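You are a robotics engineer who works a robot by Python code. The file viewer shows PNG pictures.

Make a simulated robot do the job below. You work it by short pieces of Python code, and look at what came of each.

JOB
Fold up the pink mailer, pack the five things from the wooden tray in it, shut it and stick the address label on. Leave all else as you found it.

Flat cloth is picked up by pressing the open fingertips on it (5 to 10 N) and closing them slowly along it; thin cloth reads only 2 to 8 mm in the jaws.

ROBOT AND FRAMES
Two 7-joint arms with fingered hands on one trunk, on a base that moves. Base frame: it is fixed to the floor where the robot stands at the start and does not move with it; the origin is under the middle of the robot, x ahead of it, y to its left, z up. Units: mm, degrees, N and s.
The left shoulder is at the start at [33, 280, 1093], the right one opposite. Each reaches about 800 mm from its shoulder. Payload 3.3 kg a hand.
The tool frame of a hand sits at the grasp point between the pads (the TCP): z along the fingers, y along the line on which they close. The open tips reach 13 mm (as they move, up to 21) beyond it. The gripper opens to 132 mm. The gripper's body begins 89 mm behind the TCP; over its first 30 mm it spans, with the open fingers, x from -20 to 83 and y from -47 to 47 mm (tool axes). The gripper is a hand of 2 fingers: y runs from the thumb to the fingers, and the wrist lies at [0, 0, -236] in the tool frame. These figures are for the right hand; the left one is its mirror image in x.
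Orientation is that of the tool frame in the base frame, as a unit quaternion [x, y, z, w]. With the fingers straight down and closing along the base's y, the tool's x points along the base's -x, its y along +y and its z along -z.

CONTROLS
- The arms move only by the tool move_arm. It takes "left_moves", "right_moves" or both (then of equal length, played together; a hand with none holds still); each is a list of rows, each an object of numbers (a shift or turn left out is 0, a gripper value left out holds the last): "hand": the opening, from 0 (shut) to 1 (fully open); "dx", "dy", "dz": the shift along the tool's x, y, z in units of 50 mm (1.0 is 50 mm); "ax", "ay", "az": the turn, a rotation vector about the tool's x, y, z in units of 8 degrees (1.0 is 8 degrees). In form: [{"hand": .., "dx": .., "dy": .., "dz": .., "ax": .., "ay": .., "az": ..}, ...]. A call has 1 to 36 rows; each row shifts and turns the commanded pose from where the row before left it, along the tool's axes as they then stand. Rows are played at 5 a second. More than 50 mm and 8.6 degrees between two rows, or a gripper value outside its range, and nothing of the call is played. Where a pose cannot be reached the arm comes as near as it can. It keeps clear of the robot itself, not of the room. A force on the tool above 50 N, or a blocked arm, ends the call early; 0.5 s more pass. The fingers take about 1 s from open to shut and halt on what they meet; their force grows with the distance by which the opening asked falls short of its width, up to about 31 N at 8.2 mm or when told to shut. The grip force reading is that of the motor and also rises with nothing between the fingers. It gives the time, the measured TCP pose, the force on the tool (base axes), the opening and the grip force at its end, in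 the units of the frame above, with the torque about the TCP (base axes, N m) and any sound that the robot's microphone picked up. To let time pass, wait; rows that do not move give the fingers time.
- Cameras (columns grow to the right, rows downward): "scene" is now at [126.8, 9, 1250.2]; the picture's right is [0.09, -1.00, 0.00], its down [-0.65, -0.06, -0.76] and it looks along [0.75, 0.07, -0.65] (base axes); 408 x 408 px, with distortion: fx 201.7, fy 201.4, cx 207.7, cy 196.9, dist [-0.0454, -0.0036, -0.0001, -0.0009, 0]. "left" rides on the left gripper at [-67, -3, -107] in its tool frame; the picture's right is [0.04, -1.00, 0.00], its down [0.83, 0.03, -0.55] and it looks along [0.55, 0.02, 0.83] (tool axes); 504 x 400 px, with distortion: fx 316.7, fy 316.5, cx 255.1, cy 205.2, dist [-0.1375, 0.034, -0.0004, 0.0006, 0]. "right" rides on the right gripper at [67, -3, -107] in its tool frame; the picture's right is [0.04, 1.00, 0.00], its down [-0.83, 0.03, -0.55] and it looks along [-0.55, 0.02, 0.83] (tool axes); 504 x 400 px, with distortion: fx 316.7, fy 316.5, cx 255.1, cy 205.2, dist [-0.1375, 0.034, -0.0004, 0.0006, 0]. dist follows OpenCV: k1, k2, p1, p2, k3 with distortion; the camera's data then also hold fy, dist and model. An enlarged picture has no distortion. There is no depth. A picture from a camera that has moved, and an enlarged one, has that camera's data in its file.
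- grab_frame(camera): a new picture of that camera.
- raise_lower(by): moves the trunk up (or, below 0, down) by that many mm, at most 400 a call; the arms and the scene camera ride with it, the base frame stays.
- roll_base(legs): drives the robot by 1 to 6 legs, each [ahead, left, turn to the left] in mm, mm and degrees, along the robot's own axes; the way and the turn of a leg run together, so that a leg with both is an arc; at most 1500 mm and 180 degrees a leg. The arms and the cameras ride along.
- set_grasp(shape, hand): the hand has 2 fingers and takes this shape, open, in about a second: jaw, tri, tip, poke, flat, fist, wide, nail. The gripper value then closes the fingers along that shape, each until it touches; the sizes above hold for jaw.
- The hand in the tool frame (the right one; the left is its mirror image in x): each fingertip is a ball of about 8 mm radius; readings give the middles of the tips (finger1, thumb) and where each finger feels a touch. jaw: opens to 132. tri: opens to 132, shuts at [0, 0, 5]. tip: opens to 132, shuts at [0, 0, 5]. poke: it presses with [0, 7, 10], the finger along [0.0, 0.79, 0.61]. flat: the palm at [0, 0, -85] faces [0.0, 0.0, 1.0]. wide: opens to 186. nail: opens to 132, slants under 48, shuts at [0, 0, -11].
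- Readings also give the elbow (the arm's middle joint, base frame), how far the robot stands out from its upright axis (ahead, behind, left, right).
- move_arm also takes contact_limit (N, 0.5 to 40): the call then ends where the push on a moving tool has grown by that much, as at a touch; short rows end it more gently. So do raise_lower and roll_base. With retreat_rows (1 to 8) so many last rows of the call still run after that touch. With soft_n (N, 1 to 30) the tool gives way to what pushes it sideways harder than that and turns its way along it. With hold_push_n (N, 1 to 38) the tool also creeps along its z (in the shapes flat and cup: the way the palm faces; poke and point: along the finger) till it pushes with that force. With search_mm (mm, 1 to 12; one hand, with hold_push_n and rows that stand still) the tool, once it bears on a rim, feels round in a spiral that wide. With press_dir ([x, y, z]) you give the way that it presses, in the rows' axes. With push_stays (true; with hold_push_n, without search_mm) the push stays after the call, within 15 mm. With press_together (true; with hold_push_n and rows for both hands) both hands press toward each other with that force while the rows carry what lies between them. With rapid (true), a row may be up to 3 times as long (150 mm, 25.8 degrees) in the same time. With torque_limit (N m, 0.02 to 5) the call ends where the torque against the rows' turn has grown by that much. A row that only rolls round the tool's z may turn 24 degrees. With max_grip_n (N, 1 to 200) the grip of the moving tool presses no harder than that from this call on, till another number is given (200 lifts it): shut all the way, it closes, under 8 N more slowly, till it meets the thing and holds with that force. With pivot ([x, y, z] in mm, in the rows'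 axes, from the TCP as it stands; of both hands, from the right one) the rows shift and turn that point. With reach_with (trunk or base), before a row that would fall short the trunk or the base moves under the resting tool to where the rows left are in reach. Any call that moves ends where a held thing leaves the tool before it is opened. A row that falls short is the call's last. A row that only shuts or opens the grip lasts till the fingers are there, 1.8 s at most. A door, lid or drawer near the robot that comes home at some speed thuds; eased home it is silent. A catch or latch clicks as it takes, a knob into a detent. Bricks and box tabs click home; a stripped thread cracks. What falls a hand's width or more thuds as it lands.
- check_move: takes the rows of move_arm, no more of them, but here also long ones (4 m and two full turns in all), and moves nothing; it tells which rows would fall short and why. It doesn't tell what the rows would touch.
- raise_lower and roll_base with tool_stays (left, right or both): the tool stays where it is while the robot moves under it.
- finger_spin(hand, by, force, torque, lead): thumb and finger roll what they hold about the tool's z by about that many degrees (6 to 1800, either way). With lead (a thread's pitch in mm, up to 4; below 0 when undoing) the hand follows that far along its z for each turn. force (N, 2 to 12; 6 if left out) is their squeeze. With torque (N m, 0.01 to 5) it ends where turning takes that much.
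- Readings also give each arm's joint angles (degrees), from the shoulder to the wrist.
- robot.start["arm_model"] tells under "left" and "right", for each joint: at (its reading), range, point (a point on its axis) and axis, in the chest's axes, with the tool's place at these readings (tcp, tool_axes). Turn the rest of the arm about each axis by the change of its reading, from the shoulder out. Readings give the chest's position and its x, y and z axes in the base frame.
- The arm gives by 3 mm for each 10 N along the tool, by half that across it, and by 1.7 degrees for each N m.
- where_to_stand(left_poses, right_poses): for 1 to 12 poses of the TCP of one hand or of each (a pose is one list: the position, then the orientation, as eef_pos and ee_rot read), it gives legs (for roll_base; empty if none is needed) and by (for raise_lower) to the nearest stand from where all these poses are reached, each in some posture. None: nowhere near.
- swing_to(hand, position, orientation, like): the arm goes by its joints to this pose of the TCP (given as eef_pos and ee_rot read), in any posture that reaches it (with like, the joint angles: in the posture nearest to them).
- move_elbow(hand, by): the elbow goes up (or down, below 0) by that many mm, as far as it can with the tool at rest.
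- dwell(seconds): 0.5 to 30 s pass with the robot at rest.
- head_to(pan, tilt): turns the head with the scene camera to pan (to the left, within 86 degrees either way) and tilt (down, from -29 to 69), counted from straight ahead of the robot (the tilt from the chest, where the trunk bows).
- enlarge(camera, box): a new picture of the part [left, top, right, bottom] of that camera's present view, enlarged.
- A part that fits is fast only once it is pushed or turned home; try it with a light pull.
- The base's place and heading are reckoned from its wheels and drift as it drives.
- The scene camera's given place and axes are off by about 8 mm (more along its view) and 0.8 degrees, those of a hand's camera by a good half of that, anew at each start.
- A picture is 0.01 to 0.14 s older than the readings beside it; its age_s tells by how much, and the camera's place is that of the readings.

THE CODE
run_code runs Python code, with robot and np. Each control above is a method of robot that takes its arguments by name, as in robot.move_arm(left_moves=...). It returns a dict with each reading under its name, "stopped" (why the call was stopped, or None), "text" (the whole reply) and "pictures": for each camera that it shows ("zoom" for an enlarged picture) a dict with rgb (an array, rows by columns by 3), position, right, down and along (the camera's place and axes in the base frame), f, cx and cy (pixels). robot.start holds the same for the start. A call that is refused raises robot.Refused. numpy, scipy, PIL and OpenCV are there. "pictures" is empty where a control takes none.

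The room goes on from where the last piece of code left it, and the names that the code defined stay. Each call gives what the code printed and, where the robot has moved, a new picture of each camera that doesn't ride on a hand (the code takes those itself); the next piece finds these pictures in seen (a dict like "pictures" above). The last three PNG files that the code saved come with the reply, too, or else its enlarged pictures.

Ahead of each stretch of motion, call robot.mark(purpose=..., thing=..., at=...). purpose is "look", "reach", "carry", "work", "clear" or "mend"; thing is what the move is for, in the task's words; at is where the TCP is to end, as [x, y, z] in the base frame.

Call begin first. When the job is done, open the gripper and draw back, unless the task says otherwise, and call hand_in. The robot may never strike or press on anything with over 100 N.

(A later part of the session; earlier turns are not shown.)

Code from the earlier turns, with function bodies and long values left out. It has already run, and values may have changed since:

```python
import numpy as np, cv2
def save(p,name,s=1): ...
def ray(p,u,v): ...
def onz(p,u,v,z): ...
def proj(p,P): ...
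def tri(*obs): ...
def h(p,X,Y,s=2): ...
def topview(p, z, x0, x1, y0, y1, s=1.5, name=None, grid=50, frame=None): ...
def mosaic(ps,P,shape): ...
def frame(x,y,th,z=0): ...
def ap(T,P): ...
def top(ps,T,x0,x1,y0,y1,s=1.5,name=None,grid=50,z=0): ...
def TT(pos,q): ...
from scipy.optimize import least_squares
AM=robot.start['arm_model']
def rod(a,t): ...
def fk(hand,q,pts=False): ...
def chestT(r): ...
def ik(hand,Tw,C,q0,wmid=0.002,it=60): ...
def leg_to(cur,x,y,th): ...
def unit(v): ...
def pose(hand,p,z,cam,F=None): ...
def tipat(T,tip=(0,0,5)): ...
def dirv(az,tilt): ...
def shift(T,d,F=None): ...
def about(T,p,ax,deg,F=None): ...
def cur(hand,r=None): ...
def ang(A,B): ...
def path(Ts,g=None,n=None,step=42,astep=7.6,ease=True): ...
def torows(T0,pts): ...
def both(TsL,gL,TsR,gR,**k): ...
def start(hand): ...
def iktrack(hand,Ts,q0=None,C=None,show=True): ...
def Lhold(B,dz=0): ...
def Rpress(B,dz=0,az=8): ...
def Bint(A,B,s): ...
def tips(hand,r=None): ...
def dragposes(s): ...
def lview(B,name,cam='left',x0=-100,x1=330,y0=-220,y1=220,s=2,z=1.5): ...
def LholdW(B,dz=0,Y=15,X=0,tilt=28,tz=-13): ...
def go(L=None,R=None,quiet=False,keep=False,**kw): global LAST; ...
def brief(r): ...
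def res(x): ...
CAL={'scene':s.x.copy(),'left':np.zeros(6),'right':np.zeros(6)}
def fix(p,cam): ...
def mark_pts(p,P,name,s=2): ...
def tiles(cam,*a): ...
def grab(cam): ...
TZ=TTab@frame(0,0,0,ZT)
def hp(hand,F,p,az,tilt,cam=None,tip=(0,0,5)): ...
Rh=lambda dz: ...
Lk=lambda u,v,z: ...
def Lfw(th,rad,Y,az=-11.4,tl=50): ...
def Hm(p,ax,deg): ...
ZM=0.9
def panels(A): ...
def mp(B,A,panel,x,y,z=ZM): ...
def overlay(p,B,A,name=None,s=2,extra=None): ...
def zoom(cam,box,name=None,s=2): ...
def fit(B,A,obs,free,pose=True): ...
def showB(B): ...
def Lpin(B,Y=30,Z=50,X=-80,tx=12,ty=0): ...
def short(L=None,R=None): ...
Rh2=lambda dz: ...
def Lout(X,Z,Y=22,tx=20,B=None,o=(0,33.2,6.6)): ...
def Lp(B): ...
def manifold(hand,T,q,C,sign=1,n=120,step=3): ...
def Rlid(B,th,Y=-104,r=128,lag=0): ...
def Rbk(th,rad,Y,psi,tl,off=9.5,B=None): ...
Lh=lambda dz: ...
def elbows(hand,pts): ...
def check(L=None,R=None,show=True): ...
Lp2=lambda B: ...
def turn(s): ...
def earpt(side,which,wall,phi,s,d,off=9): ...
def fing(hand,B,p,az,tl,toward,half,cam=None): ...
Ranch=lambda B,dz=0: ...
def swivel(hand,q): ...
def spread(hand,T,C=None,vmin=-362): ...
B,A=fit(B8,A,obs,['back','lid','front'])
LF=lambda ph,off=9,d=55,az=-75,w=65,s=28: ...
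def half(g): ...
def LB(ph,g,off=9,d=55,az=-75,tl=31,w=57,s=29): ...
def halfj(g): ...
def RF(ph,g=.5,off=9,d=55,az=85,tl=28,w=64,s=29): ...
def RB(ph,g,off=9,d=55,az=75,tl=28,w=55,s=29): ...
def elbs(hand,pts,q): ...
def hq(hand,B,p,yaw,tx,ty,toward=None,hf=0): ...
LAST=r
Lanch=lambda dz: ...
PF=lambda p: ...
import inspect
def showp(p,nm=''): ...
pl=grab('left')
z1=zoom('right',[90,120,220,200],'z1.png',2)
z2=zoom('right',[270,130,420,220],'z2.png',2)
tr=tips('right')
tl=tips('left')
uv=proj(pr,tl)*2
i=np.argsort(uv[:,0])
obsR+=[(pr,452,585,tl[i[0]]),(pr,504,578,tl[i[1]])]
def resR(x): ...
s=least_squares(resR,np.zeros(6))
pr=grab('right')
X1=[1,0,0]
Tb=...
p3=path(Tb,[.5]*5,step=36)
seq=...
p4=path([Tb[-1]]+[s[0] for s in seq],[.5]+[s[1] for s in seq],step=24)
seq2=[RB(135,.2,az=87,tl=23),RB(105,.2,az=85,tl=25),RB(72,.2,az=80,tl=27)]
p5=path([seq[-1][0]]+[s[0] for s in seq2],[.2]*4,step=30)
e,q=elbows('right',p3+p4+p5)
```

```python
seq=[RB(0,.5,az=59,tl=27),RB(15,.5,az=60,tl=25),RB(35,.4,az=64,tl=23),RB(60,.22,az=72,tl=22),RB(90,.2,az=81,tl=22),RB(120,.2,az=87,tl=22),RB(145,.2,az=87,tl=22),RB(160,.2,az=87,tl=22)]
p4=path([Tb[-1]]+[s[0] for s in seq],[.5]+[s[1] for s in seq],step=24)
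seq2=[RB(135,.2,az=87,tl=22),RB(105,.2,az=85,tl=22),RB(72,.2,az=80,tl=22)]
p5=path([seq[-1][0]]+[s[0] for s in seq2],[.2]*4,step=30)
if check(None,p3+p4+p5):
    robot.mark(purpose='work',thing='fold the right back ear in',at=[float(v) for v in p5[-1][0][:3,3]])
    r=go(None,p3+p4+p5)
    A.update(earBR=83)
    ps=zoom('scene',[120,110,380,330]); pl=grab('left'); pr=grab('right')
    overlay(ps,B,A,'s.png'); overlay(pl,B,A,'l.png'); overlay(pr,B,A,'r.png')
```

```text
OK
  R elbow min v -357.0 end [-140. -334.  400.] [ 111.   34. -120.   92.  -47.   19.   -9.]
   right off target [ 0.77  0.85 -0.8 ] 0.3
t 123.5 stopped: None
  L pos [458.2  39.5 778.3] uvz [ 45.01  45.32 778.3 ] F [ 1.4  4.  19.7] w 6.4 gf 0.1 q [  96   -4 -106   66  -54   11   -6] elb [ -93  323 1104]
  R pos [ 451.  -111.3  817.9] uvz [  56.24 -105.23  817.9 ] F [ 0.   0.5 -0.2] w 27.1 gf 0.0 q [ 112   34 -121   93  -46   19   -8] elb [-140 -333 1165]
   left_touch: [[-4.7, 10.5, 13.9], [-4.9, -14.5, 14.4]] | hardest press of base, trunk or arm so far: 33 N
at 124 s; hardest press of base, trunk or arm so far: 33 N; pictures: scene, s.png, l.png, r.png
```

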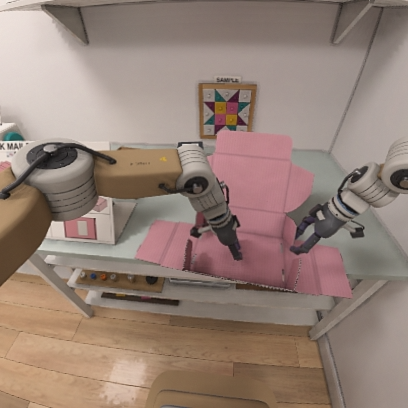

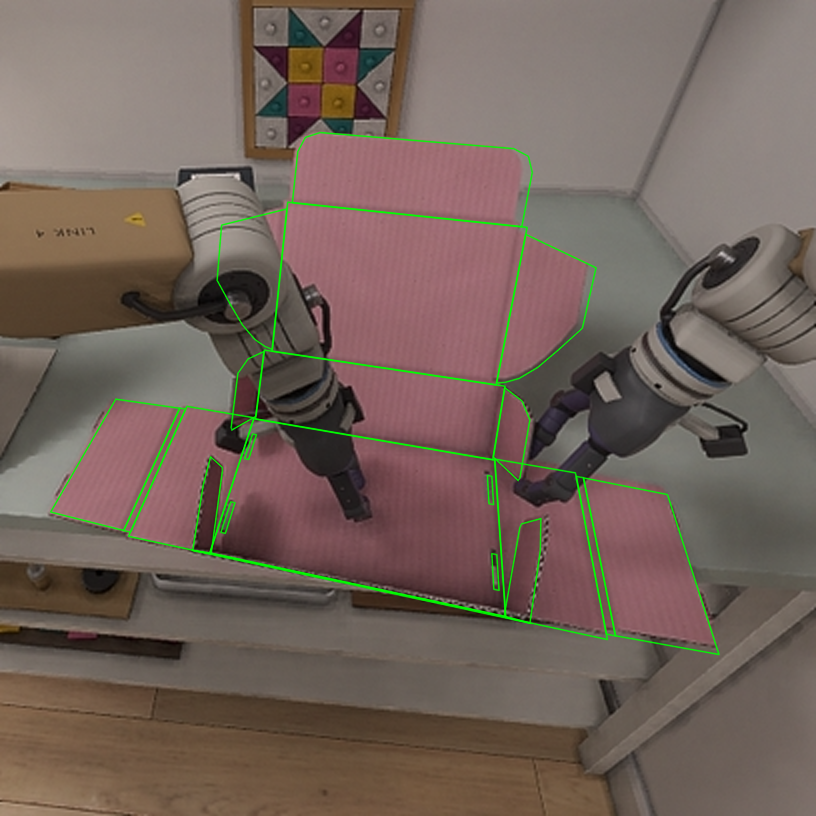

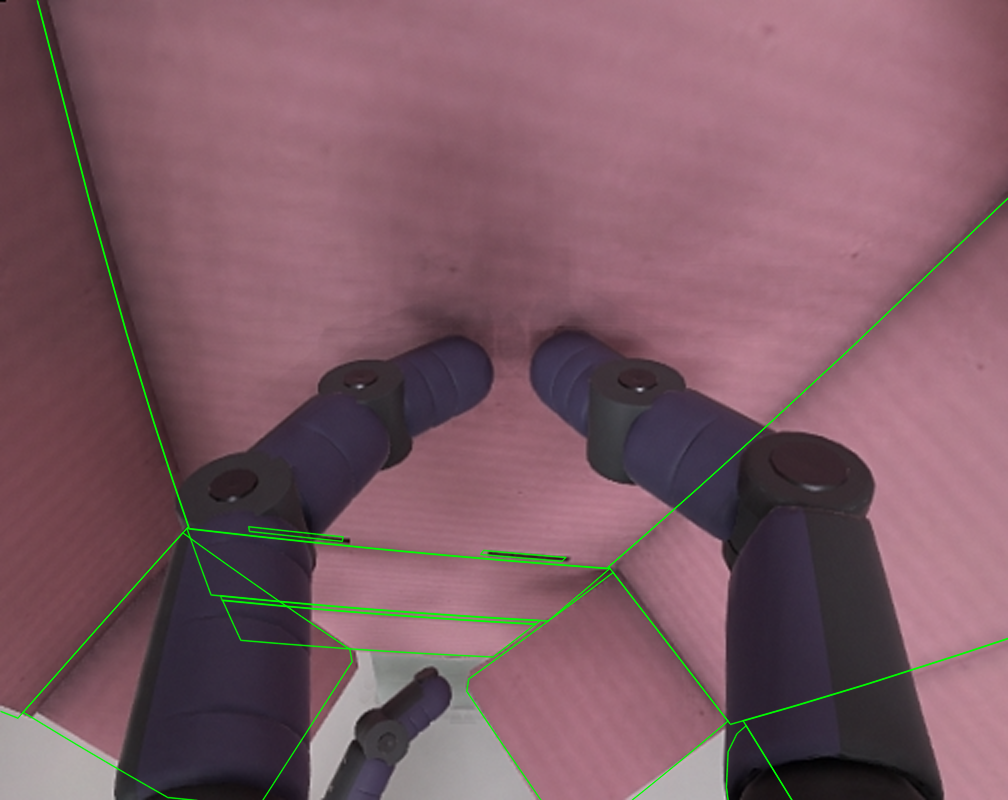

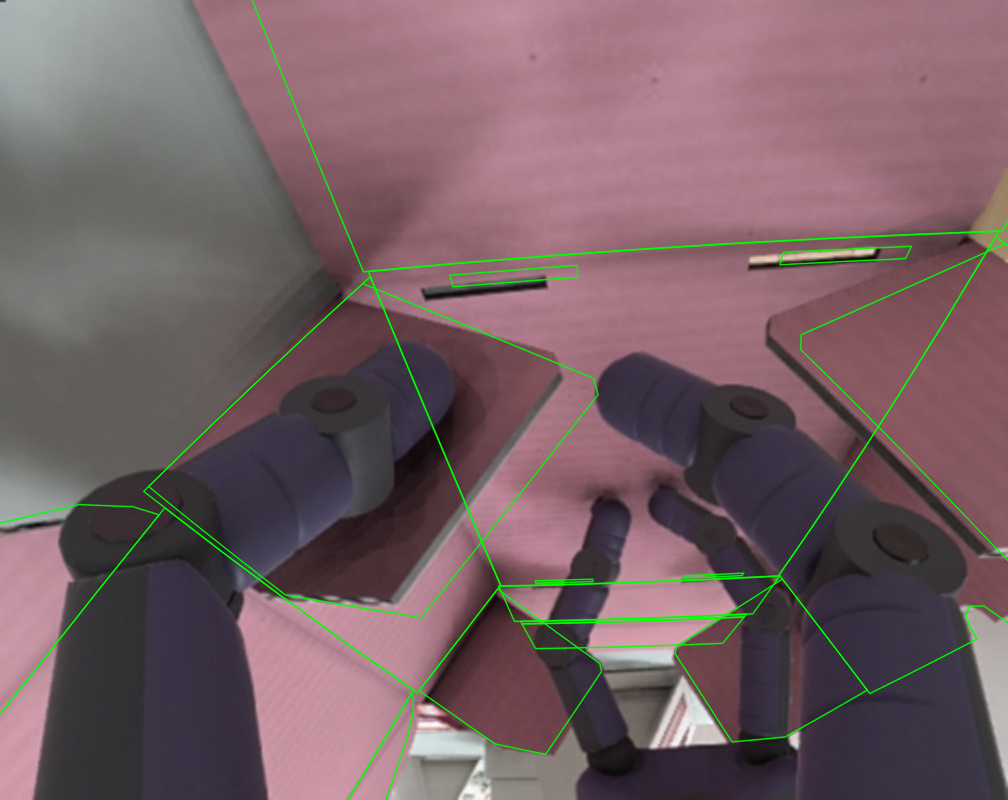

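```python
ZM0=ZM; ZM=3.0
B,A=fit(B,A,[(pr,422,289,'base',58.8,-121.3),(pr,546,277,'base',25.9,-121.3),(pr,750,258,'base',-25.9,-121.3),(pr,878,247,'base',-58.8,-121.3),(pr,499,589,'base',79,124),(ps,717,646,'base',-73.8,-283.2),(ps,53,516,'base',-73.8,283.2),(ps,117,403,'base',73.8,283.2)],[])
ZM=ZM0
overlay(pr,B,A,'r.png'); overlay(ps,B,A,'s.png')
print(AM['right']['range']); print(AM['left']['range'])
```

```text
res mm [1.53 1.82 2.33 3.   0.58 5.42 2.65 5.62]
box at u,v [46.3  42.31] angle -6.9
{}
[[-66.0, 170.0], [-23.0, 147.0], [-147.0, 147.0], [2.0, 144.0], [-84.0, 84.0], [-115.0, 115.0], [-172.0, 172.0]]
[[-66.0, 170.0], [-23.0, 147.0], [-147.0, 147.0], [2.0, 144.0], [-84.0, 84.0], [-115.0, 115.0], [-172.0, 172.0]]
at 124 s; hardest press of base, trunk or arm so far: 33 N; pictures: r.png, s.png
```

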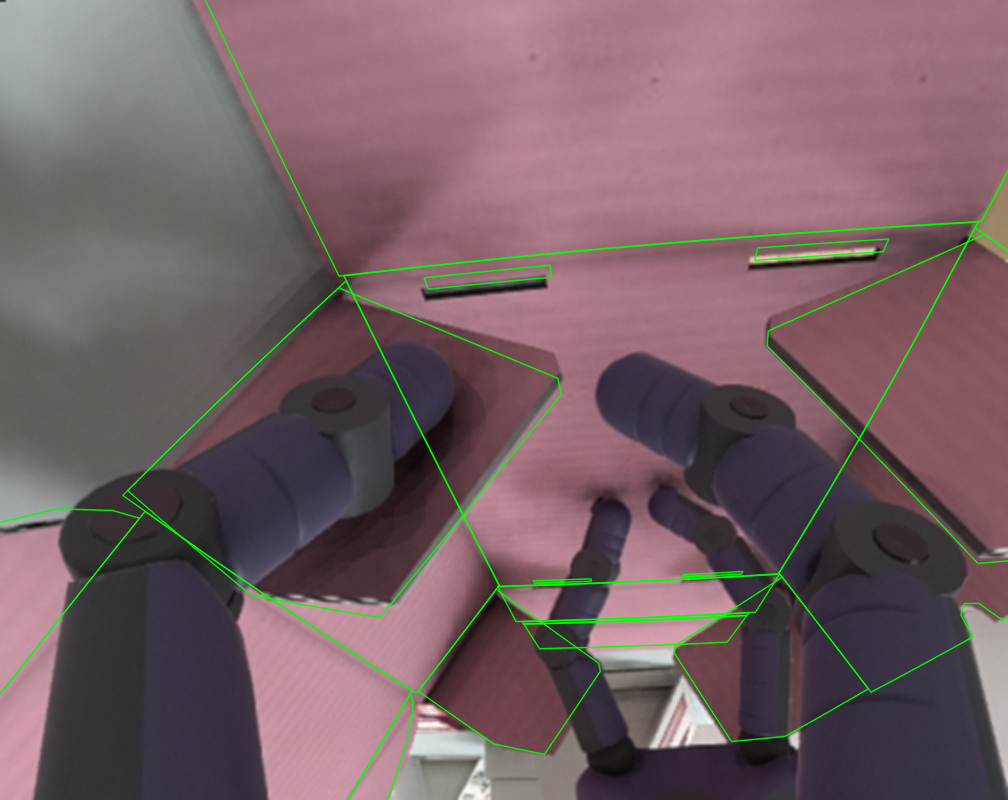

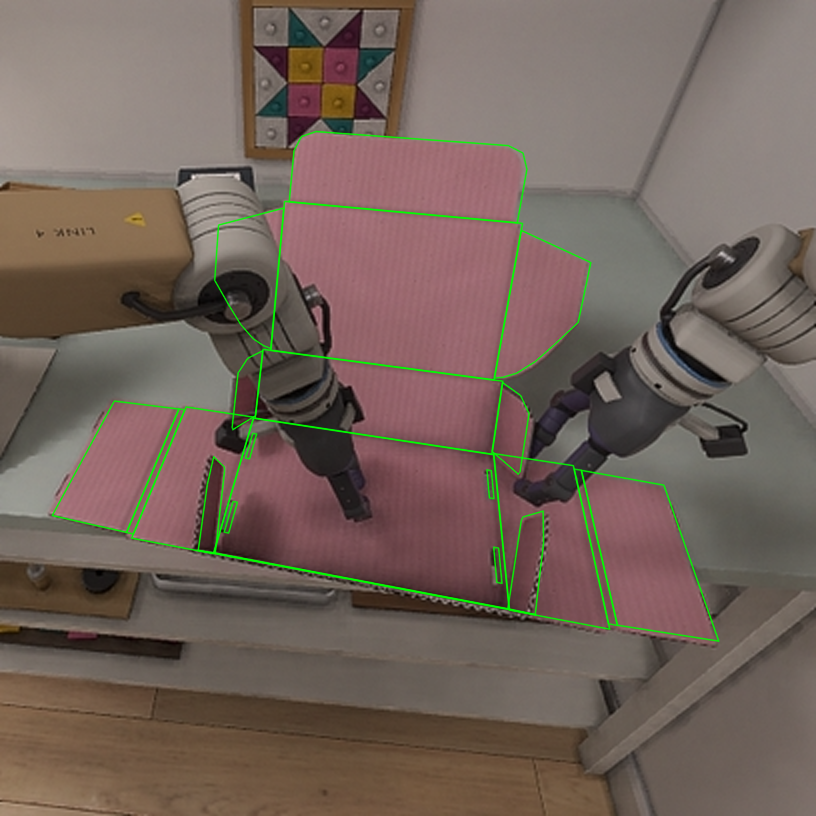

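```python
B=TZ@frame(45.6,43.5,-7.2); showB(B)
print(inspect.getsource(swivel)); print('swivel now',swivel('right',np.array(LAST['right_joint angles'])))
def SW(hand,B,th,R,X,gam,lean,camin=True,hf=0):
    """straddle of the side flap at angle th: gam = pitch toward -r, lean = lean toward -n; hf: offset so the outer finger's tip is at the point"""
    sg=1 if hand=='left' else -1; t=np.radians(th); r=np.array([0,sg*np.cos(t),np.sin(t)]); n=np.array([0,-sg*np.sin(t),np.cos(t)]); Xh=np.array([1.,0,0])
    z=np.cos(np.radians(gam))*Xh-np.sin(np.radians(gam))*r; z=unit(np.cos(np.radians(lean))*z-np.sin(np.radians(lean))*n)
    c=np.cross(z,n); c*=np.sign(c@(-r-0.3*Xh))*(1 if camin else -1)
    T=tipat(pose(hand,np.array([X,sg*125.2,ZM])+R*r,z,c,B)); y=T[:3,1]
    return shift(T,np.sign(y@(B[:3,:3]@n))*hf*y)
for ci in (True,False):
  for th,gam,lean in ((0,0,30),(0,-10,35),(30,10,20),(60,25,5),(90,40,0),(125,40,0)):
    T=SW('right',B,th,115,-60,gam,lean,ci); print(ci,th,gam,lean,spread('right',T))
B2=TZ@frame(45.6,43.5,8)
for p,ty in (([0,-235,125],15),([0,-235,125],0),([0,-160,135],20),([0,-110,80],22),([0,-122,25],0)):
    print(p,ty,spread('right',hq('right',B2,p,180,0,ty)),spread('right',hq('right',B2,p,180,15,ty)))
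```

```text
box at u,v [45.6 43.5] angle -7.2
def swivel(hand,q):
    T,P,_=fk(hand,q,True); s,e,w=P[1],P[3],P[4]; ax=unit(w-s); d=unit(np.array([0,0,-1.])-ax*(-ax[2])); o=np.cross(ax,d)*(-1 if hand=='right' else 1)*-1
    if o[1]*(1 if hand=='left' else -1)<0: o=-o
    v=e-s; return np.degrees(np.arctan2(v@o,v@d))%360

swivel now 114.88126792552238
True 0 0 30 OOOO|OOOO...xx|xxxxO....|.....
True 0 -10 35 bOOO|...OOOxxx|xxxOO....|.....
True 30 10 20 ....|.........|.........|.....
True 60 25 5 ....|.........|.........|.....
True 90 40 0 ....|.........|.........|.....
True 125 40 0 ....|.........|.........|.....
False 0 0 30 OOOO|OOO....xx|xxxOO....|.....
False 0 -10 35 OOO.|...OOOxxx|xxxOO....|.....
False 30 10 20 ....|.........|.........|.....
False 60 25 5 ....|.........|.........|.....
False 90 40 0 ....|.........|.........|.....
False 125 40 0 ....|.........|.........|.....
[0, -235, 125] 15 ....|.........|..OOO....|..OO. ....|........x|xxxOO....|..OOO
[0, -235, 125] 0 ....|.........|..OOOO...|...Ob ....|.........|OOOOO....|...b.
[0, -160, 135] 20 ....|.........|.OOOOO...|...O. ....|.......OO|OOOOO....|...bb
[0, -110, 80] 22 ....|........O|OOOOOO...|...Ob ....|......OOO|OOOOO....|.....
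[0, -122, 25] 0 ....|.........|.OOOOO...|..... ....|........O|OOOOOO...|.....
at 124 s; hardest press of base, trunk or arm so far: 33 N; pictures: none, as the robot has not moved
```

```python
def intool(p,hand,X,Y,x):
    o,d=ray(*h(p,X,Y)); W=np.linalg.inv(cur(hand)); o=ap(W,o); d=W[:3,:3]@d; return o+d*(x-o[0])/d[0]
c0=CAL['right'].copy()
for cal in (c0,c0*[1,1,.6,1,1,1]):
    CAL['right']=cal; p=grab('right')
    for nm,pts in (('g.2',[(335,400),(108,517),(750,407),(903,543)]),('g.5',[(240,400),(52,532),(841,419),(978,566)])):
        print(nm,[intool(p,'right',X,Y,11)[1:].round(1) for X,Y in pts])
    print('tips',[intool(p,'right',X,Y,0)[1:].round(1) for X,Y in [(412,383),(640,394)]],LAST['right_fingertips'])
CAL['right']=c0
print('left wide .035',[intool(pl,'left',X,Y,-11)[1:].round(1) for X,Y in [(360,379),(233,485),(638,379),(810,467)]],LAST['left_fingertips'])
# left hand seen from the right camera: joints incl. the base ones
print([intool(pr,'left',X,Y,x)[1:].round(1) for X,Y,x in [(610,520,0),(597,567,11),(560,640,11),(612,755,0),(668,503,0),(715,537,11),(768,610,11),(768,750,0)]])
```

```text
g.2 [array([-27.4, -22.8]), array([-46.3, -47. ]), array([ 29.6, -19.5]), array([ 39.3, -45.8])]
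g.5 [array([-40. , -23.9]), array([-51.2, -49.7]), array([ 42.5, -21.5]), array([ 46.7, -49.2])]
tips [array([-20.5,   0.1]), array([18.9,  0.1])] [[0.1, 21.0, 4.8], [-0.7, -22.4, 4.9]]
g.2 [array([-29.1, -22.9]), array([-49.5, -48.9]), array([ 32.1, -19.4]), array([ 42.6, -47.6])]
g.5 [array([-42.7, -24. ]), array([-54.7, -51.8]), array([ 46.1, -21.4]), array([ 50.6, -51.3])]
tips [array([-21.5,   0.4]), array([20.3,  0.5])] [[0.1, 21.0, 4.8], [-0.7, -22.4, 4.9]]
left wide .035 [array([27.5, -9.3]), array([ 40.7, -38.6]), array([-22.1, -12.9]), array([-42.6, -38.8])] [[-0.1, 12.0, 4.5], [0.2, -11.5, 5.3]]
[array([-16. ,   3.1]), array([-21.6, -14.4]), array([-41.6, -40.3]), array([-31.8, -88.6]), array([8.4, 5.5]), array([ 24.7, -10.6]), array([ 37.8, -39. ]), array([ 27.6, -90.4])]
at 124 s; hardest press of base, trunk or arm so far: 33 N; pictures: none, as the robot has not moved
```

```python
def fj(g,shape):
    if shape=='jaw':
        G=[0,.2,.5,1]; f=lambda v:np.interp(g,G,v)
        return np.array([[29,-89.5],[f([39,44,51,60]),f([-45,-47,-50,-53])],[f([21,30,43,66]),f([-20,-21,-23,-23])],[halfj(g),5]])
    G=[0,.37,.7,1]; f=lambda v:np.interp(g,G,v)
    return np.array([[29,-89.5],[f([40,52,62,70]),f([-39,-46,-55,-63])],[f([23,45,67,86]),f([-11,-17,-26,-37])],[max(8.5,half(g)),f([5,7,0,-13])]])
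def handpts(hand,T,g,shape='jaw'):
    J=fj(g,shape); P=[];Rr=[];L=[]; sx=1 if hand=='right' else -1
    for s,nm in ((1,'F'),(-1,'T')):
        for k,(r0,r1,n) in enumerate(((10.5,11,6),(10,10,4),(9,8,5))):
            for t in np.linspace(0,1,n)[1:]:
                y,z=J[k]*(1-t)+J[k+1]*t; P.append([0,s*y,z]); Rr.append(r0*(1-t)+r1*t); L.append(nm+('tip' if k==2 and t==1 else ('prox','mid','dist')[k]))
    for y in (-26,0,26):
        for z in (-110,-130): P.append([0,y,z]); Rr.append(22); L.append('palm')
    for z in (-165,-200,-236): P.append([0,0,z]); Rr.append(44 if z>-230 else 50); L.append('wrist')
    P+= [[sx*70,-3,-108],[sx*50,-3,-135]]; Rr+=[19,12]; L+=['cam','cam']
    return ap(T,np.array(P,float)),np.array(Rr,float),L
def polyd(q,O):
    O=np.array(O,float); a=O; b=np.roll(O,-1,0); d=b-a
    t=np.clip(((q[:,None,:2]-a)*d).sum(2)/(d*d).sum(1),0,1); e=np.linalg.norm(q[:,None,:2]-a-t[...,None]*d,axis=2).min(1)
    x,y=q[:,0:1],q[:,1:2]
    with np.errstate(all='ignore'): ins=(((a[:,1]>y)!=(b[:,1]>y))&(x<d[:,0]*(y-a[:,1])/d[:,1]+a[:,0])).sum(1)%2==1
    return np.hypot(np.where(ins,0,e),q[:,2]-ZM)-1.5
def clr(hand,T,g,B,A,shape='jaw',FO=None,skip=()):
    P,Rr,L=handpts(hand,T,g,shape); F,O=FO or panels(A); out={}; m=np.array([l not in skip for l in L])
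    for k in O:
        if k.startswith('slot'): continue
        d=np.where(m,polyd(ap(np.linalg.inv(B@F[k]),P),O[k])-Rr,999); i=d.argmin(); out[k]=(d[i],L[i])
    Q=ap(np.linalg.inv(TZ),P); d=np.hypot(np.maximum(0,-Q[:,0]),np.maximum(0,Q[:,2]))-Rr; i=d.argmin(); out['table']=(d[i],L[i])
    d=cardd(Q)-Rr; i=d.argmin(); out['card']=(d[i],L[i])
    return out
def cardd(Q):
    a=np.array([45.,0]); e=unit([150,250.]); q=Q[:,[0,2]]-a; t=np.clip(q@e,0,292); return np.hypot(np.linalg.norm(q-t[:,None]*e,axis=1),np.maximum(0,np.maximum(405-Q[:,1],Q[:,1]-810)))
def near(c,lim=12): return ' '.join(f'{k}:{v[0]:.0f}({v[1]})' for k,v in sorted(c.items(),key=lambda kv:kv[1][0]) if v[0]<lim)
print(near(clr('right',cur('right'),.2,B,A),20)); print(near(clr('left',cur('left'),.035,B,A,'wide'),30))
def flappt(sg,th,R,X,off=9.5):
    t=np.radians(th); return np.array([X,sg*125.2,ZM])+R*np.array([0,sg*np.cos(t),np.sin(t)])-off*np.array([0,-sg*np.sin(t),np.cos(t)])
def HK(th,R,X,yaw,tx,ty,g,Bx=None):
    Bx=B if Bx is None else Bx
    T=hq('right',Bx,flappt(-1,th,R,X),yaw,tx,ty); return shift(T,-halfj(g)*T[:3,1])   # finger1 is the outer one
for a_ in ((0,90,-70,-90,45,0,.25),(0,100,-70,-80,42,0,.25),(20,105,-70,-70,38,0,.25),(40,110,-68,-50,28,5,.25),(60,120,-60,-30,15,10,.25),(90,135,-50,0,5,0,.25),(90,135,-50,-30,5,0,.25),(125,135,-50,-10,5,-15,.25)):
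    T=HK(*a_); print(a_,spread('right',T),near(clr('right',T,a_[-1],B,{**A,'sideR':a_[0]})))
```

```text
earBR:8(Ftip)
base:2(Ftip) table:4(Ftip) earFL:9(cam)
(0, 90, -70, -90, 45, 0, 0.25) ...O|OOOOOxxxx|xxxxx....|..... inR:-4(Fdist) spR:-1(Fdist) sideR:4(Fdist)
(0, 100, -70, -80, 42, 0, 0.25) .bOO|OOOOOxxxx|xxxxOO...|..... inR:-4(Fdist) spR:8(Fdist)
(20, 105, -70, -70, 38, 0, 0.25) .bOO|OOOOOOxxx|xxx......|..... inR:-4(Fdist)
(40, 110, -68, -50, 28, 5, 0.25) ....|.........|.OOOOO...|..... inR:-6(Fdist)
(60, 120, -60, -30, 15, 10, 0.25) ....|.........|OOOOO....|..... inR:-4(Fmid)
(90, 135, -50, 0, 5, 0, 0.25) ....|.........|.OOOOOOO.|..... inR:0(Ftip)
(90, 135, -50, -30, 5, 0, 0.25) ....|.........|.OOOOOO..|..... inR:0(Ftip)
(125, 135, -50, -10, 5, -15, 0.25) ....|.........|.........|..... inR:-0(Ftip)
at 124 s; hardest press of base, trunk or arm so far: 33 N; pictures: none, as the robot has not moved
```

```python
print([l for l in LAST['text'].split('\n') if l.startswith(('trunk','chest','stands','robot x'))])
print([l for l in robot.start['text'].split('\n') if 'trunk' in l][:4])
C0=chestT(LAST)
def Cs(du,dv=0,dz=0): return shift(C0,[du,dv,dz],TZ)
def HK2(th,R,X,yaw,tx,ty,g,outer=1,Bx=None):
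    Bx=B if Bx is None else Bx
    T=hq('right',Bx,flappt(-1,th,R,X),yaw,tx,ty); return shift(T,-outer*halfj(g)*T[:3,1])
for du,dv in ((0,0),(-100,0),(-100,60)):
  print(du,dv)
  for a_ in ((0,80,-66,-90,50,0,.25),(20,90,-66,-70,45,0,.25),(40,100,-66,-50,38,0,.25),(60,115,-60,-30,25,10,.25),(90,125,-50,0,15,0,.25),(125,125,-50,-10,10,-15,.25)):
    T=HK2(*a_); print('  ',a_,spread('right',T,Cs(du,dv)),near(clr('right',T,a_[-1],B,{**A,'sideR':a_[0]})))
  for p,ty in (([0,-235,125],15),([0,-160,135],20),([0,-110,80],22),([0,-122,25],0)):
    print('  ',p,ty,spread('right',hq('right',B2,p,180,0,ty),Cs(du,dv)),spread('right',hq('right',B2,p,0,25,ty),Cs(du,dv)))
```

```text
['trunk travel left (down, up): [-377.0, 383.0]', 'robot x, y, heading: [6.0, 142.7, -7.5]', 'stands out: [533.0, 305.0, 335.0, 500.0]', 'chest position: [21.5, 138.8, 1097.6]', 'chest axes: [[0.9895, -0.129, -0.0646], [0.1293, 0.9916, 0.0006], [0.064, -0.009, 0.9979]]']
['trunk travel left (down, up): [-375.0, 386.0]']
0 0
   (0, 80, -66, -90, 50, 0, 0.25) bb..|.OOOOOxxx|xxxxO....|..... spR:-6(Fdist) sideR:-5(Fdist) inR:-5(Fdist)
   (20, 90, -66, -70, 45, 0, 0.25) ..OO|OOOOOxxxx|xxxxO....|..... inR:-6(Fdist) spR:1(Fdist) sideR:7(Fdist)
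   (40, 100, -66, -50, 38, 0, 0.25) ....|.....OOOx|xx.......|..... inR:-6(Fdist) spR:10(Ftip)
   (60, 115, -60, -30, 25, 10, 0.25) ....|.........|OOOOOO...|..... inR:-4(Fmid)
   (90, 125, -50, 0, 15, 0, 0.25) ....|.........|..OOOOOO.|..... inR:0(Ftip)
   (125, 125, -50, -10, 10, -15, 0.25) ....|.........|....bbb..|..... inR:-0(Ftip)
   [0, -235, 125] 15 ....|.........|..OOO....|..OO. ....|.......xx|xxxx.....|..OOO
   [0, -160, 135] 20 ....|.........|.OOOOO...|...O. ....|......xxx|xxxOO....|...bb
   [0, -110, 80] 22 ....|........O|OOOOOO...|...Ob ....|.........|..OO.....|.....
   [0, -122, 25] 0 ....|.........|.OOOOO...|..... .bOO|OOOOO...O|OOOOOO...|.....
-100 0
   (0, 80, -66, -90, 50, 0, 0.25) ....|.....OO.O|OOOOOO...|..... spR:-6(Fdist) sideR:-5(Fdist) inR:-5(Fdist)
   (20, 90, -66, -70, 45, 0, 0.25) ....|.......O.|OOOOOO...|..... inR:-6(Fdist) spR:1(Fdist) sideR:7(Fdist)
   (40, 100, -66, -50, 38, 0, 0.25) ....|..OOOOOO.|.OOOOO...|..... inR:-6(Fdist) spR:10(Ftip)
   (60, 115, -60, -30, 25, 10, 0.25) ....|........O|OOOOOO...|..... inR:-4(Fmid)
   (90, 125, -50, 0, 15, 0, 0.25) ....|.........|.OOOOOO..|..... inR:0(Ftip)
   (125, 125, -50, -10, 10, -15, 0.25) ....|.........|.........|..... inR:-0(Ftip)
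   [0, -235, 125] 15 ....|.........|.........|..... OOOO|O.....OOO|OOOOO....|..OOO
   [0, -160, 135] 20 ....|.........|.........|..... bOOO|......OOO|OOOOO....|...OO
   [0, -110, 80] 22 .OO.|.........|.....OO..|..... bbOO|O...OOOOO|OOOOOO...|...bb
   [0, -122, 25] 0 ....|.........|.........|..... ...O|OO..OOOOO|OOOOOO...|.....
-100 60
   (0, 80, -66, -90, 50, 0, 0.25) .bOO|OOOOOOOOO|OOOOO....|..... spR:-6(Fdist) sideR:-5(Fdist) inR:-5(Fdist)
   (20, 90, -66, -70, 45, 0, 0.25) ....|..OOOO.OO|OOOOO....|..... inR:-6(Fdist) spR:1(Fdist) sideR:7(Fdist)
   (40, 100, -66, -50, 38, 0, 0.25) ..OO|OOOOOOO.O|OOOOO....|..... inR:-6(Fdist) spR:10(Ftip)
   (60, 115, -60, -30, 25, 10, 0.25) ....|........O|OOOOO....|...b. inR:-4(Fmid)
   (90, 125, -50, 0, 15, 0, 0.25) ....|.........|.OOOOO...|..... inR:0(Ftip)
   (125, 125, -50, -10, 10, -15, 0.25) ....|.........|.....bb..|..... inR:-0(Ftip)
   [0, -235, 125] 15 ....|.........|.........|..... OOOO|O........|..OOO....|..OOO
   [0, -160, 135] 20 ....|.........|.........|..... OOO.|......OOO|OOOOO....|..OOO
   [0, -110, 80] 22 .OO.|.........|.....OO..|..... OOOO|O....OOOO|OOOOO....|...OO
   [0, -122, 25] 0 ...O|O........|........O|O.... ..OO|OO...OOOO|OOOOOO...|.....
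at 124 s; hardest press of base, trunk or arm so far: 33 N; pictures: none, as the robot has not moved
```

```python
def LE(Bx,Z,az=-88,pitch=12,Y=104,X=0): return tipat(pose('left',[X,Y,Z],dirv(az,90-pitch),[0,0,1],Bx))
for du,dz in ((0,80),(0,140),(0,200)):
  print(du,dz); C=Cs(du,0,dz)
  for a_ in ((0,80,-66,-90,55,0,.25),(20,90,-66,-70,48,0,.25),(40,100,-66,-50,38,0,.25),(60,115,-60,-30,25,10,.25),(90,125,-50,0,15,0,.25),(125,125,-50,-10,10,-10,.25)):
    T=HK2(*a_); print('  ',a_,spread('right',T,C))
  for p,ty in (([0,-235,125],15),([0,-160,135],20),([0,-110,80],22),([0,-122,25],0)):
    print('  ',p,ty,spread('right',hq('right',B2,p,180,0,ty),C),spread('right',hq('right',B2,p,0,25,ty),C))
  print('  left',spread('left',LE(B2,80),C),spread('left',LE(B2,80,-75),C),spread('left',Lanch(0),C))
print('  left now',spread('left',LE(B2,80)),spread('left',LE(B2,80,-75)),spread('left',Lanch(0)),swivel('left',np.array(LAST['left_joint angles'])))
```

```text
0 80
   (0, 80, -66, -90, 55, 0, 0.25) OOOO|OO......O|OOOOO....|.....
   (20, 90, -66, -70, 48, 0, 0.25) bOOO|OO...Oxxx|xxxxO....|.....
   (40, 100, -66, -50, 38, 0, 0.25) .bOO|OOOOOOOxx|xxOOOO...|.....
   (60, 115, -60, -30, 25, 10, 0.25) .bOO|OOO......|OOOOO....|.....
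   (90, 125, -50, 0, 15, 0, 0.25) ....|.........|.OOOOOOO.|.....
   (125, 125, -50, -10, 10, -10, 0.25) ....|.........|..OObbb..|.....
   [0, -235, 125] 15 ....|.........|OOOOO....|...OO ....|.........|..xxOO...|...OO
   [0, -160, 135] 20 ....|........O|OOOOOO...|...OO ....|......xxx|xxxOO....|...bb
   [0, -110, 80] 22 ....|.......OO|OOOOOO...|...Ob .bbO|O....OOOO|OOOOO....|.....
   [0, -122, 25] 0 .OOO|OOO.....O|OOOOOO...|..... ..OO|OOO...OOO|OOOOOO...|.....
  left ....|.OOOOOOOO|OOOOO....|..... ...O|OOOOOOOOO|OOOOOO...|..... ..bb|OOOOOOOOO|OOOOOO...|.....
0 140
   (0, 80, -66, -90, 55, 0, 0.25) OO..|.........|.OOOO....|.....
   (20, 90, -66, -70, 48, 0, 0.25) OOOO|OOOOO....|OOOOO....|.....
   (40, 100, -66, -50, 38, 0, 0.25) .bO.|...OOOOxx|..OOO....|.....
   (60, 115, -60, -30, 25, 10, 0.25) .bOO|OOOOOO..O|OOOOOO...|.....
   (90, 125, -50, 0, 15, 0, 0.25) ....|.........|OOOOOOO..|.....
   (125, 125, -50, -10, 10, -10, 0.25) ....|.........|.OOObbb..|.....
   [0, -235, 125] 15 ....|........O|OOOOO....|...OO bOOO|O...xxxxx|xxxxOO...|...OO
   [0, -160, 135] 20 ....|........O|OOOOOO...|...OO bbOO|O....Oxxx|xxxOO....|...bb
   [0, -110, 80] 22 bbOO|......OOO|OOOOOO...|...OO .bb.|...OOOOOO|OOOOO....|.....
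   [0, -122, 25] 0 ..bO|OOOOOOOOO|OOOOOO...|..... .bbO|OOO.OOOOO|OOOOOO...|.....
  left .O..|..OOOOOOO|OOOOOO...|..OOO ..OO|OOOOOOOOO|OOOOOO...|..... ..bb|bOOObbbbO|OOOOO....|.....
0 200
   (0, 80, -66, -90, 55, 0, 0.25) O...|.........|.........|.....
   (20, 90, -66, -70, 48, 0, 0.25) OOOO|O........|.........|.....
   (40, 100, -66, -50, 38, 0, 0.25) bOOO|OOOOOOOOx|OOOOO....|.....
   (60, 115, -60, -30, 25, 10, 0.25) ..OO|OO...OOOO|OOOOO....|.....
   (90, 125, -50, 0, 15, 0, 0.25) .bOO|OOOOOO...|OOOOOO...|.....
   (125, 125, -50, -10, 10, -10, 0.25) ....|OOOOO....|OObbbb...|.....
   [0, -235, 125] 15 .OOO|OO..OOO.O|OOOOOO...|.OOOO bOO.|......xxx|xxxxO....|...OO
   [0, -160, 135] 20 OOOO|......OOO|OOOOOO...|...OO bbO.|...OOOOxx|xxxOO....|...bb
   [0, -110, 80] 22 bOOO|OOO.OOOOO|OOOOOO...|...OO bOOO|OOO..OOOO|OOOOOO...|...b.
   [0, -122, 25] 0 bbbO|OOOOOO...|...OOO.O.|...bb .bOO|OOOOO.OOO|OOOOOO...|.....
  left ....|.......OO|OO.......|..... .O..|OOOOOOOOO|OOOOOO...|OO... ....|.........|.........|.....
  left now ....|..OOOOOOO|OOOOO....|..... ....|OOOOOOOOO|OOOOO....|..... ....|....OOOOO|OOOOOOO..|..... 107.29996891078746
at 124 s; hardest press of base, trunk or arm so far: 33 N; pictures: none, as the robot has not moved
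```

```python
def simp(hand,pts,C=None,q0=None,Bx=None,As=None,shape='jaw',show=True,lim=8):
    C=chestT(LAST) if C is None else C; q=np.array(LAST[hand+'_joint angles']) if q0 is None else q0; W=np.linalg.inv(TZ)@C; Bx=B if Bx is None else Bx
    for i,(T,g) in enumerate(pts):
        q,e=ik(hand,T,C,q); P=ap(W,np.array(fk(hand,q,True)[1]))
        if show:
            Ai=A if As is None else As(i,T,g)
            s=near(clr(hand,T,g,Bx,Ai,shape),lim)
            if hand=='left': s+=f' armcard {cardd(np.r_[np.linspace(P[3],P[4],8),P[5:7]]).min():.0f}'
            print(i,(np.linalg.inv(Bx)@T)[:3,3].round().astype(int),q.round().astype(int),'e',round(e,1),'elb',P[3].round().astype(int),s)
    return q
def flapang(hand,T,g,Bx,shape='jaw',A_=None):
    """least flap angle at which the flap is clear of the hand (hand outside / under the flap)"""
    P,Rr,L=handpts(hand,T,g,shape); Q=ap(np.linalg.inv(Bx),P); sg=1 if hand=='left' else -1
    y=sg*Q[:,1]-125.2; z=Q[:,2]-ZM; R=np.hypot(y,z); a=np.degrees(np.arctan2(z,y)); dx=np.maximum(0,np.abs(Q[:,0])-np.where(R<77,81,75)); dr=np.maximum(0,R-159)
    rr=(Rr+1.5)**2-dx**2-dr**2; m=rr>0
    if not m.any(): return 0,''
    th=np.where(m,a+np.degrees(np.arcsin(np.sqrt(np.maximum(rr,0))/np.maximum(R,15))),-99); i=th.argmax(); return th[i],L[i]+f' R{R[i]:.0f}'
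def CH(th,R,X,az,tl,camaz=180,sg=-1,Bx=None):
    hand='right' if sg<0 else 'left'
    return hp(hand,B if Bx is None else Bx,flappt(sg,th,R,X,off=12),az,tl,cam=[np.cos(np.radians(camaz)),np.sin(np.radians(camaz)),-.3])
kn=[start('right'),hq('right',B,[0,-172,62],-112,4,16),hp('right',B,[-70,-192,45],42,30,cam=[-.6,-.8,-.3]),hp('right',B,[-104,-190,8],15,50),hp('right',B,[-94,-190,-14],10,57),hp('right',B,[-60,-190,-22],10,58)]
pa=path(kn,[.2,.1,0,0,0,0],step=36)
kn2=[kn[-1],CH(15,70,-60,10,56),CH(35,82,-60,16,46),CH(55,100,-60,28,34),CH(75,120,-52,48,25),CH(95,132,-35,70,18),CH(120,135,-15,80,6)]
pb=path(kn2,[0]*7,step=30)
for dz in (0,100):
    C=Cs(0,0,dz); q=np.array(LAST['right_joint angles'])
    for s in np.linspace(0,dz,6)[1:]: q,e=ik('right',cur('right'),Cs(0,0,s),q)
    print('dz',dz); q=simp('right',pa,C,q); simp('right',pb,C,q,As=lambda i,T,g:{**A,'sideR':flapang('right',T,g,B)[0]})
print([(round(t),l) for t,l in (flapang('right',T,g,B) for T,g in pb)])
```

```text
dz 0
0 [  21 -157   62] [ 113   35 -121   94  -49   18   -5] e 0.0 elb [-144 -338  407] 
1 [   3 -172   67] [ 115   36 -120  100  -53   16    4] e 0.0 elb [-151 -345  415] 
2 [ -20 -179   65] [ 116   43 -119  113  -52    6   13] e 0.0 elb [-170 -372  410] 
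3 [ -47 -187   58] [ 115   50 -119  126  -51   -7   20] e 0.0 elb [-191 -398  400] 
4 [ -68 -193   51] [ 113   54 -121  136  -49  -21   27] e 0.0 elb [-204 -413  387] 
5 [ -79 -195   45] [ 110   55 -122  142  -48  -32   32] e 0.0 elb [-207 -418  375] 
6 [ -88 -195   40] [ 121   47 -146  144  -26  -42   33] e 7.4 elb [-192 -395  412] 
7 [ -96 -194   35] [ 114   49 -146  144  -19  -50   31] e 18.9 elb [-189 -400  387] 
8 [-102 -193   28] [ 103   51 -146  144   -1  -62   16] e 25.7 elb [-190 -407  344] 
9 [-106 -192   21] [-17  27 -20 144   0 -69 -70] e 24.7 elb [-454 -313   79] 
10 [-108 -191   11] [ -31  -13   -5  144    0  -59 -108] e 14.7 elb [-523 -121   86] 
11 [-100 -191   -9] [ -35  -16   -5  140    1  -46 -109] e 0.0 elb [-540 -108  101] 
12 [ -81 -191  -17] [ -32  -15   -4  136    1  -44 -108] e 0.0 elb [-526 -111   91] sideR:5(Tdist) spR:6(Tdist) inR:7(Tdist)
13 [ -64 -191  -19] [ -28  -14   -3  133    1  -44 -107] e 0.0 elb [-509 -115   81] inR:-3(Tmid) sideR:-1(Fmid) spR:-0(Tmid)
0 [ -64 -193  -10] [ -27  -15   -3  135    1  -48 -104] e 0.0 elb [-506 -111   81] sideR:-0(Fmid)
1 [ -64 -196    8] [ -26  -17   -3  139    3  -54 -100] e 0.0 elb [-497 -101   80] sideR:0(Fmid)
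2 [ -64 -199   28] [ -17  -22    3  144   -2  -73 -100] e 2.3 elb [-456  -80   74] sideR:0(Fmid) spR:3(Fmid) inR:6(Fmid)
3 [ -63 -200   49] [ -4 -15   3 144   0 -94 -93] e 11.5 elb [-396 -117   53] inR:-1(Fmid) spR:2(Fmid) sideR:6(Fmid)
4 [ -63 -197   69] [   7  -15    5  144    0 -113  -92] e 6.2 elb [-339 -118   56] inR:-0(Fmid)
5 [ -61 -190   90] [  46   42  -70  144   84 -114  -83] e 19.6 elb [-224 -366  168] inR:1(Fprox)
6 [ -56 -175  112] [  49   40  -73  144   84 -114  -81] e 49.3 elb [-211 -357  172] inR:0(Fprox)
7 [ -47 -155  129] [  53   38  -76  144   84 -114  -77] e 74.6 elb [-196 -348  179] inR:0(Fmid)
8 [ -36 -129  138] [  50   35  -72  143   84 -114  -79] e 99.0 elb [-197 -337  168] inR:0(Fmid)
9 [ -26 -102  137] [  25  -10  -15  121   10 -114  -75] e 99.2 elb [-257 -133   80] inR:-0(Ftip)
10 [-19 -80 133] [  31  -11  -19  111   10 -114  -71] e 99.4 elb [-233 -129   95] inR:-0(Ftip)
11 [-15 -69 129] [  34  -12  -20  105   10 -114  -69] e 97.6 elb [-219 -123  106] inR:-0(Ftip)
dz 100
0 [  21 -157   62] [  99   32 -124   88  -40   11  -10] e 0.0 elb [-128 -327  446] 
1 [   3 -172   67] [ 101   34 -123   94  -44    8   -1] e 0.0 elb [-133 -336  454] 
2 [ -20 -179   65] [ 101   41 -123  106  -42   -4    5] e 0.0 elb [-151 -363  450] 
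3 [ -47 -187   58] [  98   47 -124  117  -38  -18    8] e 0.0 elb [-172 -390  437] 
4 [ -68 -193   51] [  93   52 -125  125  -31  -31    8] e 0.0 elb [-191 -408  419] 
5 [ -79 -195   45] [  88   55 -126  129  -23  -41    5] e 0.0 elb [-206 -418  401] 
6 [ -88 -195   40] [  80   57 -126  131   -9  -50   -2] e 0.0 elb [-220 -424  378] 
7 [ -96 -194   35] [  69   58 -125  132   14  -57  -19] e 0.0 elb [-237 -426  347] 
8 [-102 -193   28] [  54   54 -124  131   48  -59  -45] e 0.0 elb [-252 -412  301] 
9 [-106 -192   21] [  42   47 -121  129   74  -56  -64] e 0.0 elb [-265 -387  256] 
10 [-108 -191   11] [  31   42 -112  124   84  -52  -71] e 0.0 elb [-291 -366  223] 
11 [-100 -191   -9] [  22   38 -105  114   83  -43  -68] e 0.0 elb [-317 -347  199] 
12 [ -81 -191  -17] [  24   37 -105  108   79  -43  -62] e 0.0 elb [-308 -345  200] sideR:5(Tdist) spR:6(Tdist) inR:7(Tdist)
13 [ -64 -191  -19] [  26   38 -104  106   74  -44  -57] e 0.0 elb [-299 -347  205] inR:-3(Tmid) sideR:-1(Fmid) spR:-0(Tmid)
0 [ -64 -193  -10] [  26   39 -103  109   75  -45  -55] e 0.0 elb [-299 -351  208] sideR:-0(Fmid)
1 [ -64 -196    8] [  27   41 -102  115   76  -48  -53] e 0.0 elb [-300 -359  213] sideR:0(Fmid)
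2 [ -64 -199   28] [  32   47 -101  124   65  -57  -45] e 0.0 elb [-287 -386  243] sideR:0(Fmid) spR:3(Fmid) inR:6(Fmid)
3 [ -63 -200   49] [ 45  58 -96 131  16 -65  -1] e 0.0 elb [-272 -423  301] inR:-1(Fmid) spR:2(Fmid) sideR:6(Fmid)
4 [ -63 -197   69] [ 62  56 -89 133 -47 -57  56] e 0.0 elb [-229 -418  341] inR:-0(Fmid)
5 [ -61 -190   90] [ 72  54 -86 132 -63 -41  70] e 0.0 elb [-207 -410  366] inR:1(Fprox)
6 [ -56 -175  112] [ 79  51 -84 128 -69 -26  74] e 0.0 elb [-188 -399  387] inR:0(Fprox)
7 [ -47 -155  129] [ 84  45 -82 119 -74 -15  74] e 0.0 elb [-164 -377  402] inR:0(Fmid)
8 [ -36 -129  138] [ 87  36 -82 108 -77  -6  72] e 0.0 elb [-138 -343  413] inR:0(Fmid)
9 [ -26 -102  137] [ 90  26 -85  96 -82  -4  74] e 0.0 elb [-113 -292  423] inR:-0(Ftip)
10 [-19 -80 133] [ 92  16 -88  84 -84  -1  72] e 0.0 elb [-100 -247  432] inR:-0(Ftip)
11 [-15 -69 129] [ 94  11 -91  77 -83   1  71] e 0.0 elb [ -96 -222  436] inR:-0(Ftip)
[(14, 'Fmid R50'), (38, 'Fmid R56'), (52, 'Fmid R73'), (58, 'Fmid R92'), (67, 'Fmid R116'), (77, 'Fprox R144'), (84, 'Fprox R165'), (89, 'Fmid R162'), (98, 'Fmid R163'), (108, 'Ftip R137'), (117, 'Ftip R139'), (122, 'Ftip R140')]
at 124 s; hardest press of base, trunk or arm so far: 33 N; pictures: none, as the robot has not moved
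```

```python
def Cb(du,dv,dth,dz=0,C=None):
    C=chestT(LAST) if C is None else C; x,y,hd=LAST['robot x, y, heading']
    return shift(about(C,[x,y,0],[0,0,1],dth),[du,dv,dz],TZ)
def rollpt(psi,rho,sg=-1,X=0):
    p=np.radians(psi); y=-125.2+6.7*np.sin(p/2)+rho*np.sin(p)-9.5*np.cos(p); z=78.1+6.7*np.cos(p/2)+rho*np.cos(p)+9.5*np.sin(p)
    return np.array([X,-sg*y,z])
def RP(p,g,ty,tx,Bx=None,sg=-1):
    """inner fingertip at p; y along the box's Y; camera toward the robot"""
    Bx=B if Bx is None else Bx
    return (hq('right' if sg<0 else 'left',Bx,p,180,tx,-sg*ty,[0,-sg,0],halfj(g)),g)
def rollseq(tx,Bx=None,sg=-1,X=0):
    out=[RP(flappt(sg,60,146,X),0,20,tx,Bx,sg),RP(flappt(sg,76,146,X),.15,20,tx,Bx,sg),RP(rollpt(0,62,sg,X),.3,20,tx,Bx,sg),RP(rollpt(30,60,sg,X),.42,22,tx,Bx,sg),RP(rollpt(60,56,sg,X),.5,24,tx,Bx,sg)]
    for psi,rho,ty in ((90,52,22),(110,50,16),(135,48,8),(160,45,2),(178,44,0)):
        p=rollpt(psi,rho,sg,X); gap=(135.2-abs(p[1]))/np.cos(np.radians(ty)); out.append(RP(p,(gap/2-8.5)/65.5,ty,tx,Bx,sg))
    return out
def track(hand,Ts,C,q):
    W=np.linalg.inv(TZ)@C; em=0; vm=0; mg=99; rg=np.array(AM[hand]['range'])
    for T in Ts:
        q,e=ik(hand,T,C,q,it=25); em=max(em,e); vm=min(vm,ap(W,fk(hand,q,True)[1][3])[1]); mg=min(mg,np.minimum(q-rg[:,0],rg[:,1]-q).min())
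    return q,em,vm,mg
def restand(hand,du,dv,dth,dz):
    q=np.array(LAST[hand+'_joint angles']); em=0
    for s in np.linspace(0,1,7)[1:]: q,e=ik(hand,cur(hand),Cb(du*s,dv*s,dth*s,dz*s),q); em=max(em,e)
    return q,em
sq=rollseq(15); pc=path([kn2[-1]]+[RP(flappt(-1,90,146,-8),0,15,12)[0]]+[sq[0][0]],[0]*3)+path([s[0] for s in sq],[s[1] for s in sq],step=24)
pL=path([cur('left'),LE(B,125,-78,35,70),LE(B,96,-78),LE(B,80,-78)],[0,0,0,0])
import itertools,time
t0=time.time()
for du,dv,dth,dz in [(-60,0,0,0),(-100,0,0,0),(-100,30,0,0),(-60,60,-10,0),(-100,60,-10,0),(-40,100,-15,0),(-70,100,-15,0),(0,120,-20,0),(-40,120,-20,0),(-40,160,-25,0),(-60,60,-10,60),(-40,100,-15,60),(0,120,-20,60)]:
    C=Cb(du,dv,dth,dz); qr,e0=restand('right',du,dv,dth,dz); ql,e1=restand('left',du,dv,dth,dz)
    qr,ea,va,ma=track('right',[p[0] for p in pa+pb],C,qr); qr,eb,vb,mb=track('right',[p[0] for p in pc],C,qr); ql,el,_,ml=track('left',[p[0] for p in pL],C,ql)
    print((du,dv,dth,dz),'stay',round(e0),round(e1),'| hook e',round(ea),'v',round(va),'mg',round(ma),'| roll e',round(eb),'v',round(vb),'mg',round(mb),'| left e',round(el),'mg',round(ml))
print(time.time()-t0)
```

```text
(-60, 0, 0, 0) stay 0 0 | hook e 0 v -411 mg 4 | roll e 0 v -361 mg 13 | left e 9 mg 0
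(-100, 0, 0, 0) stay 0 10 | hook e 4 v -404 mg 0 | roll e 0 v -353 mg 0 | left e 37 mg 0
(-100, 30, 0, 0) stay 0 20 | hook e 0 v -396 mg 1 | roll e 0 v -336 mg 0 | left e 42 mg 0
(-60, 60, -10, 0) stay 0 0 | hook e 0 v -385 mg 3 | roll e 0 v -307 mg 0 | left e 34 mg 0
(-100, 60, -10, 0) stay 23 0 | hook e 32 v -370 mg 0 | roll e 9 v -262 mg 0 | left e 21 mg 0
(-40, 100, -15, 0) stay 0 0 | hook e 0 v -360 mg 3 | roll e 0 v -267 mg 0 | left e 56 mg 0
(-70, 100, -15, 0) stay 25 0 | hook e 21 v -352 mg 0 | roll e 0 v -233 mg 0 | left e 37 mg 0
(0, 120, -20, 0) stay 0 0 | hook e 0 v -345 mg 6 | roll e 0 v -261 mg 3 | left e 0 mg 11
(-40, 120, -20, 0) stay 25 0 | hook e 19 v -336 mg 0 | roll e 0 v -185 mg 0 | left e 0 mg 7
(-40, 160, -25, 0) stay 49 0 | hook e 48 v -289 mg 0 | roll e 26 v -146 mg 0 | left e 0 mg 9
(-60, 60, -10, 60) stay 0 0 | hook e 0 v -380 mg 4 | roll e 0 v -308 mg 0 | left e 27 mg 0
(-40, 100, -15, 60) stay 0 0 | hook e 0 v -353 mg 2 | roll e 0 v -269 mg 0 | left e 48 mg 0
(0, 120, -20, 60) stay 0 0 | hook e 0 v -339 mg 7 | roll e 0 v -266 mg 6 | left e 0 mg 17
9.416721105575562
at 124 s; hardest press of base, trunk or arm so far: 33 N; pictures: none, as the robot has not moved
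```

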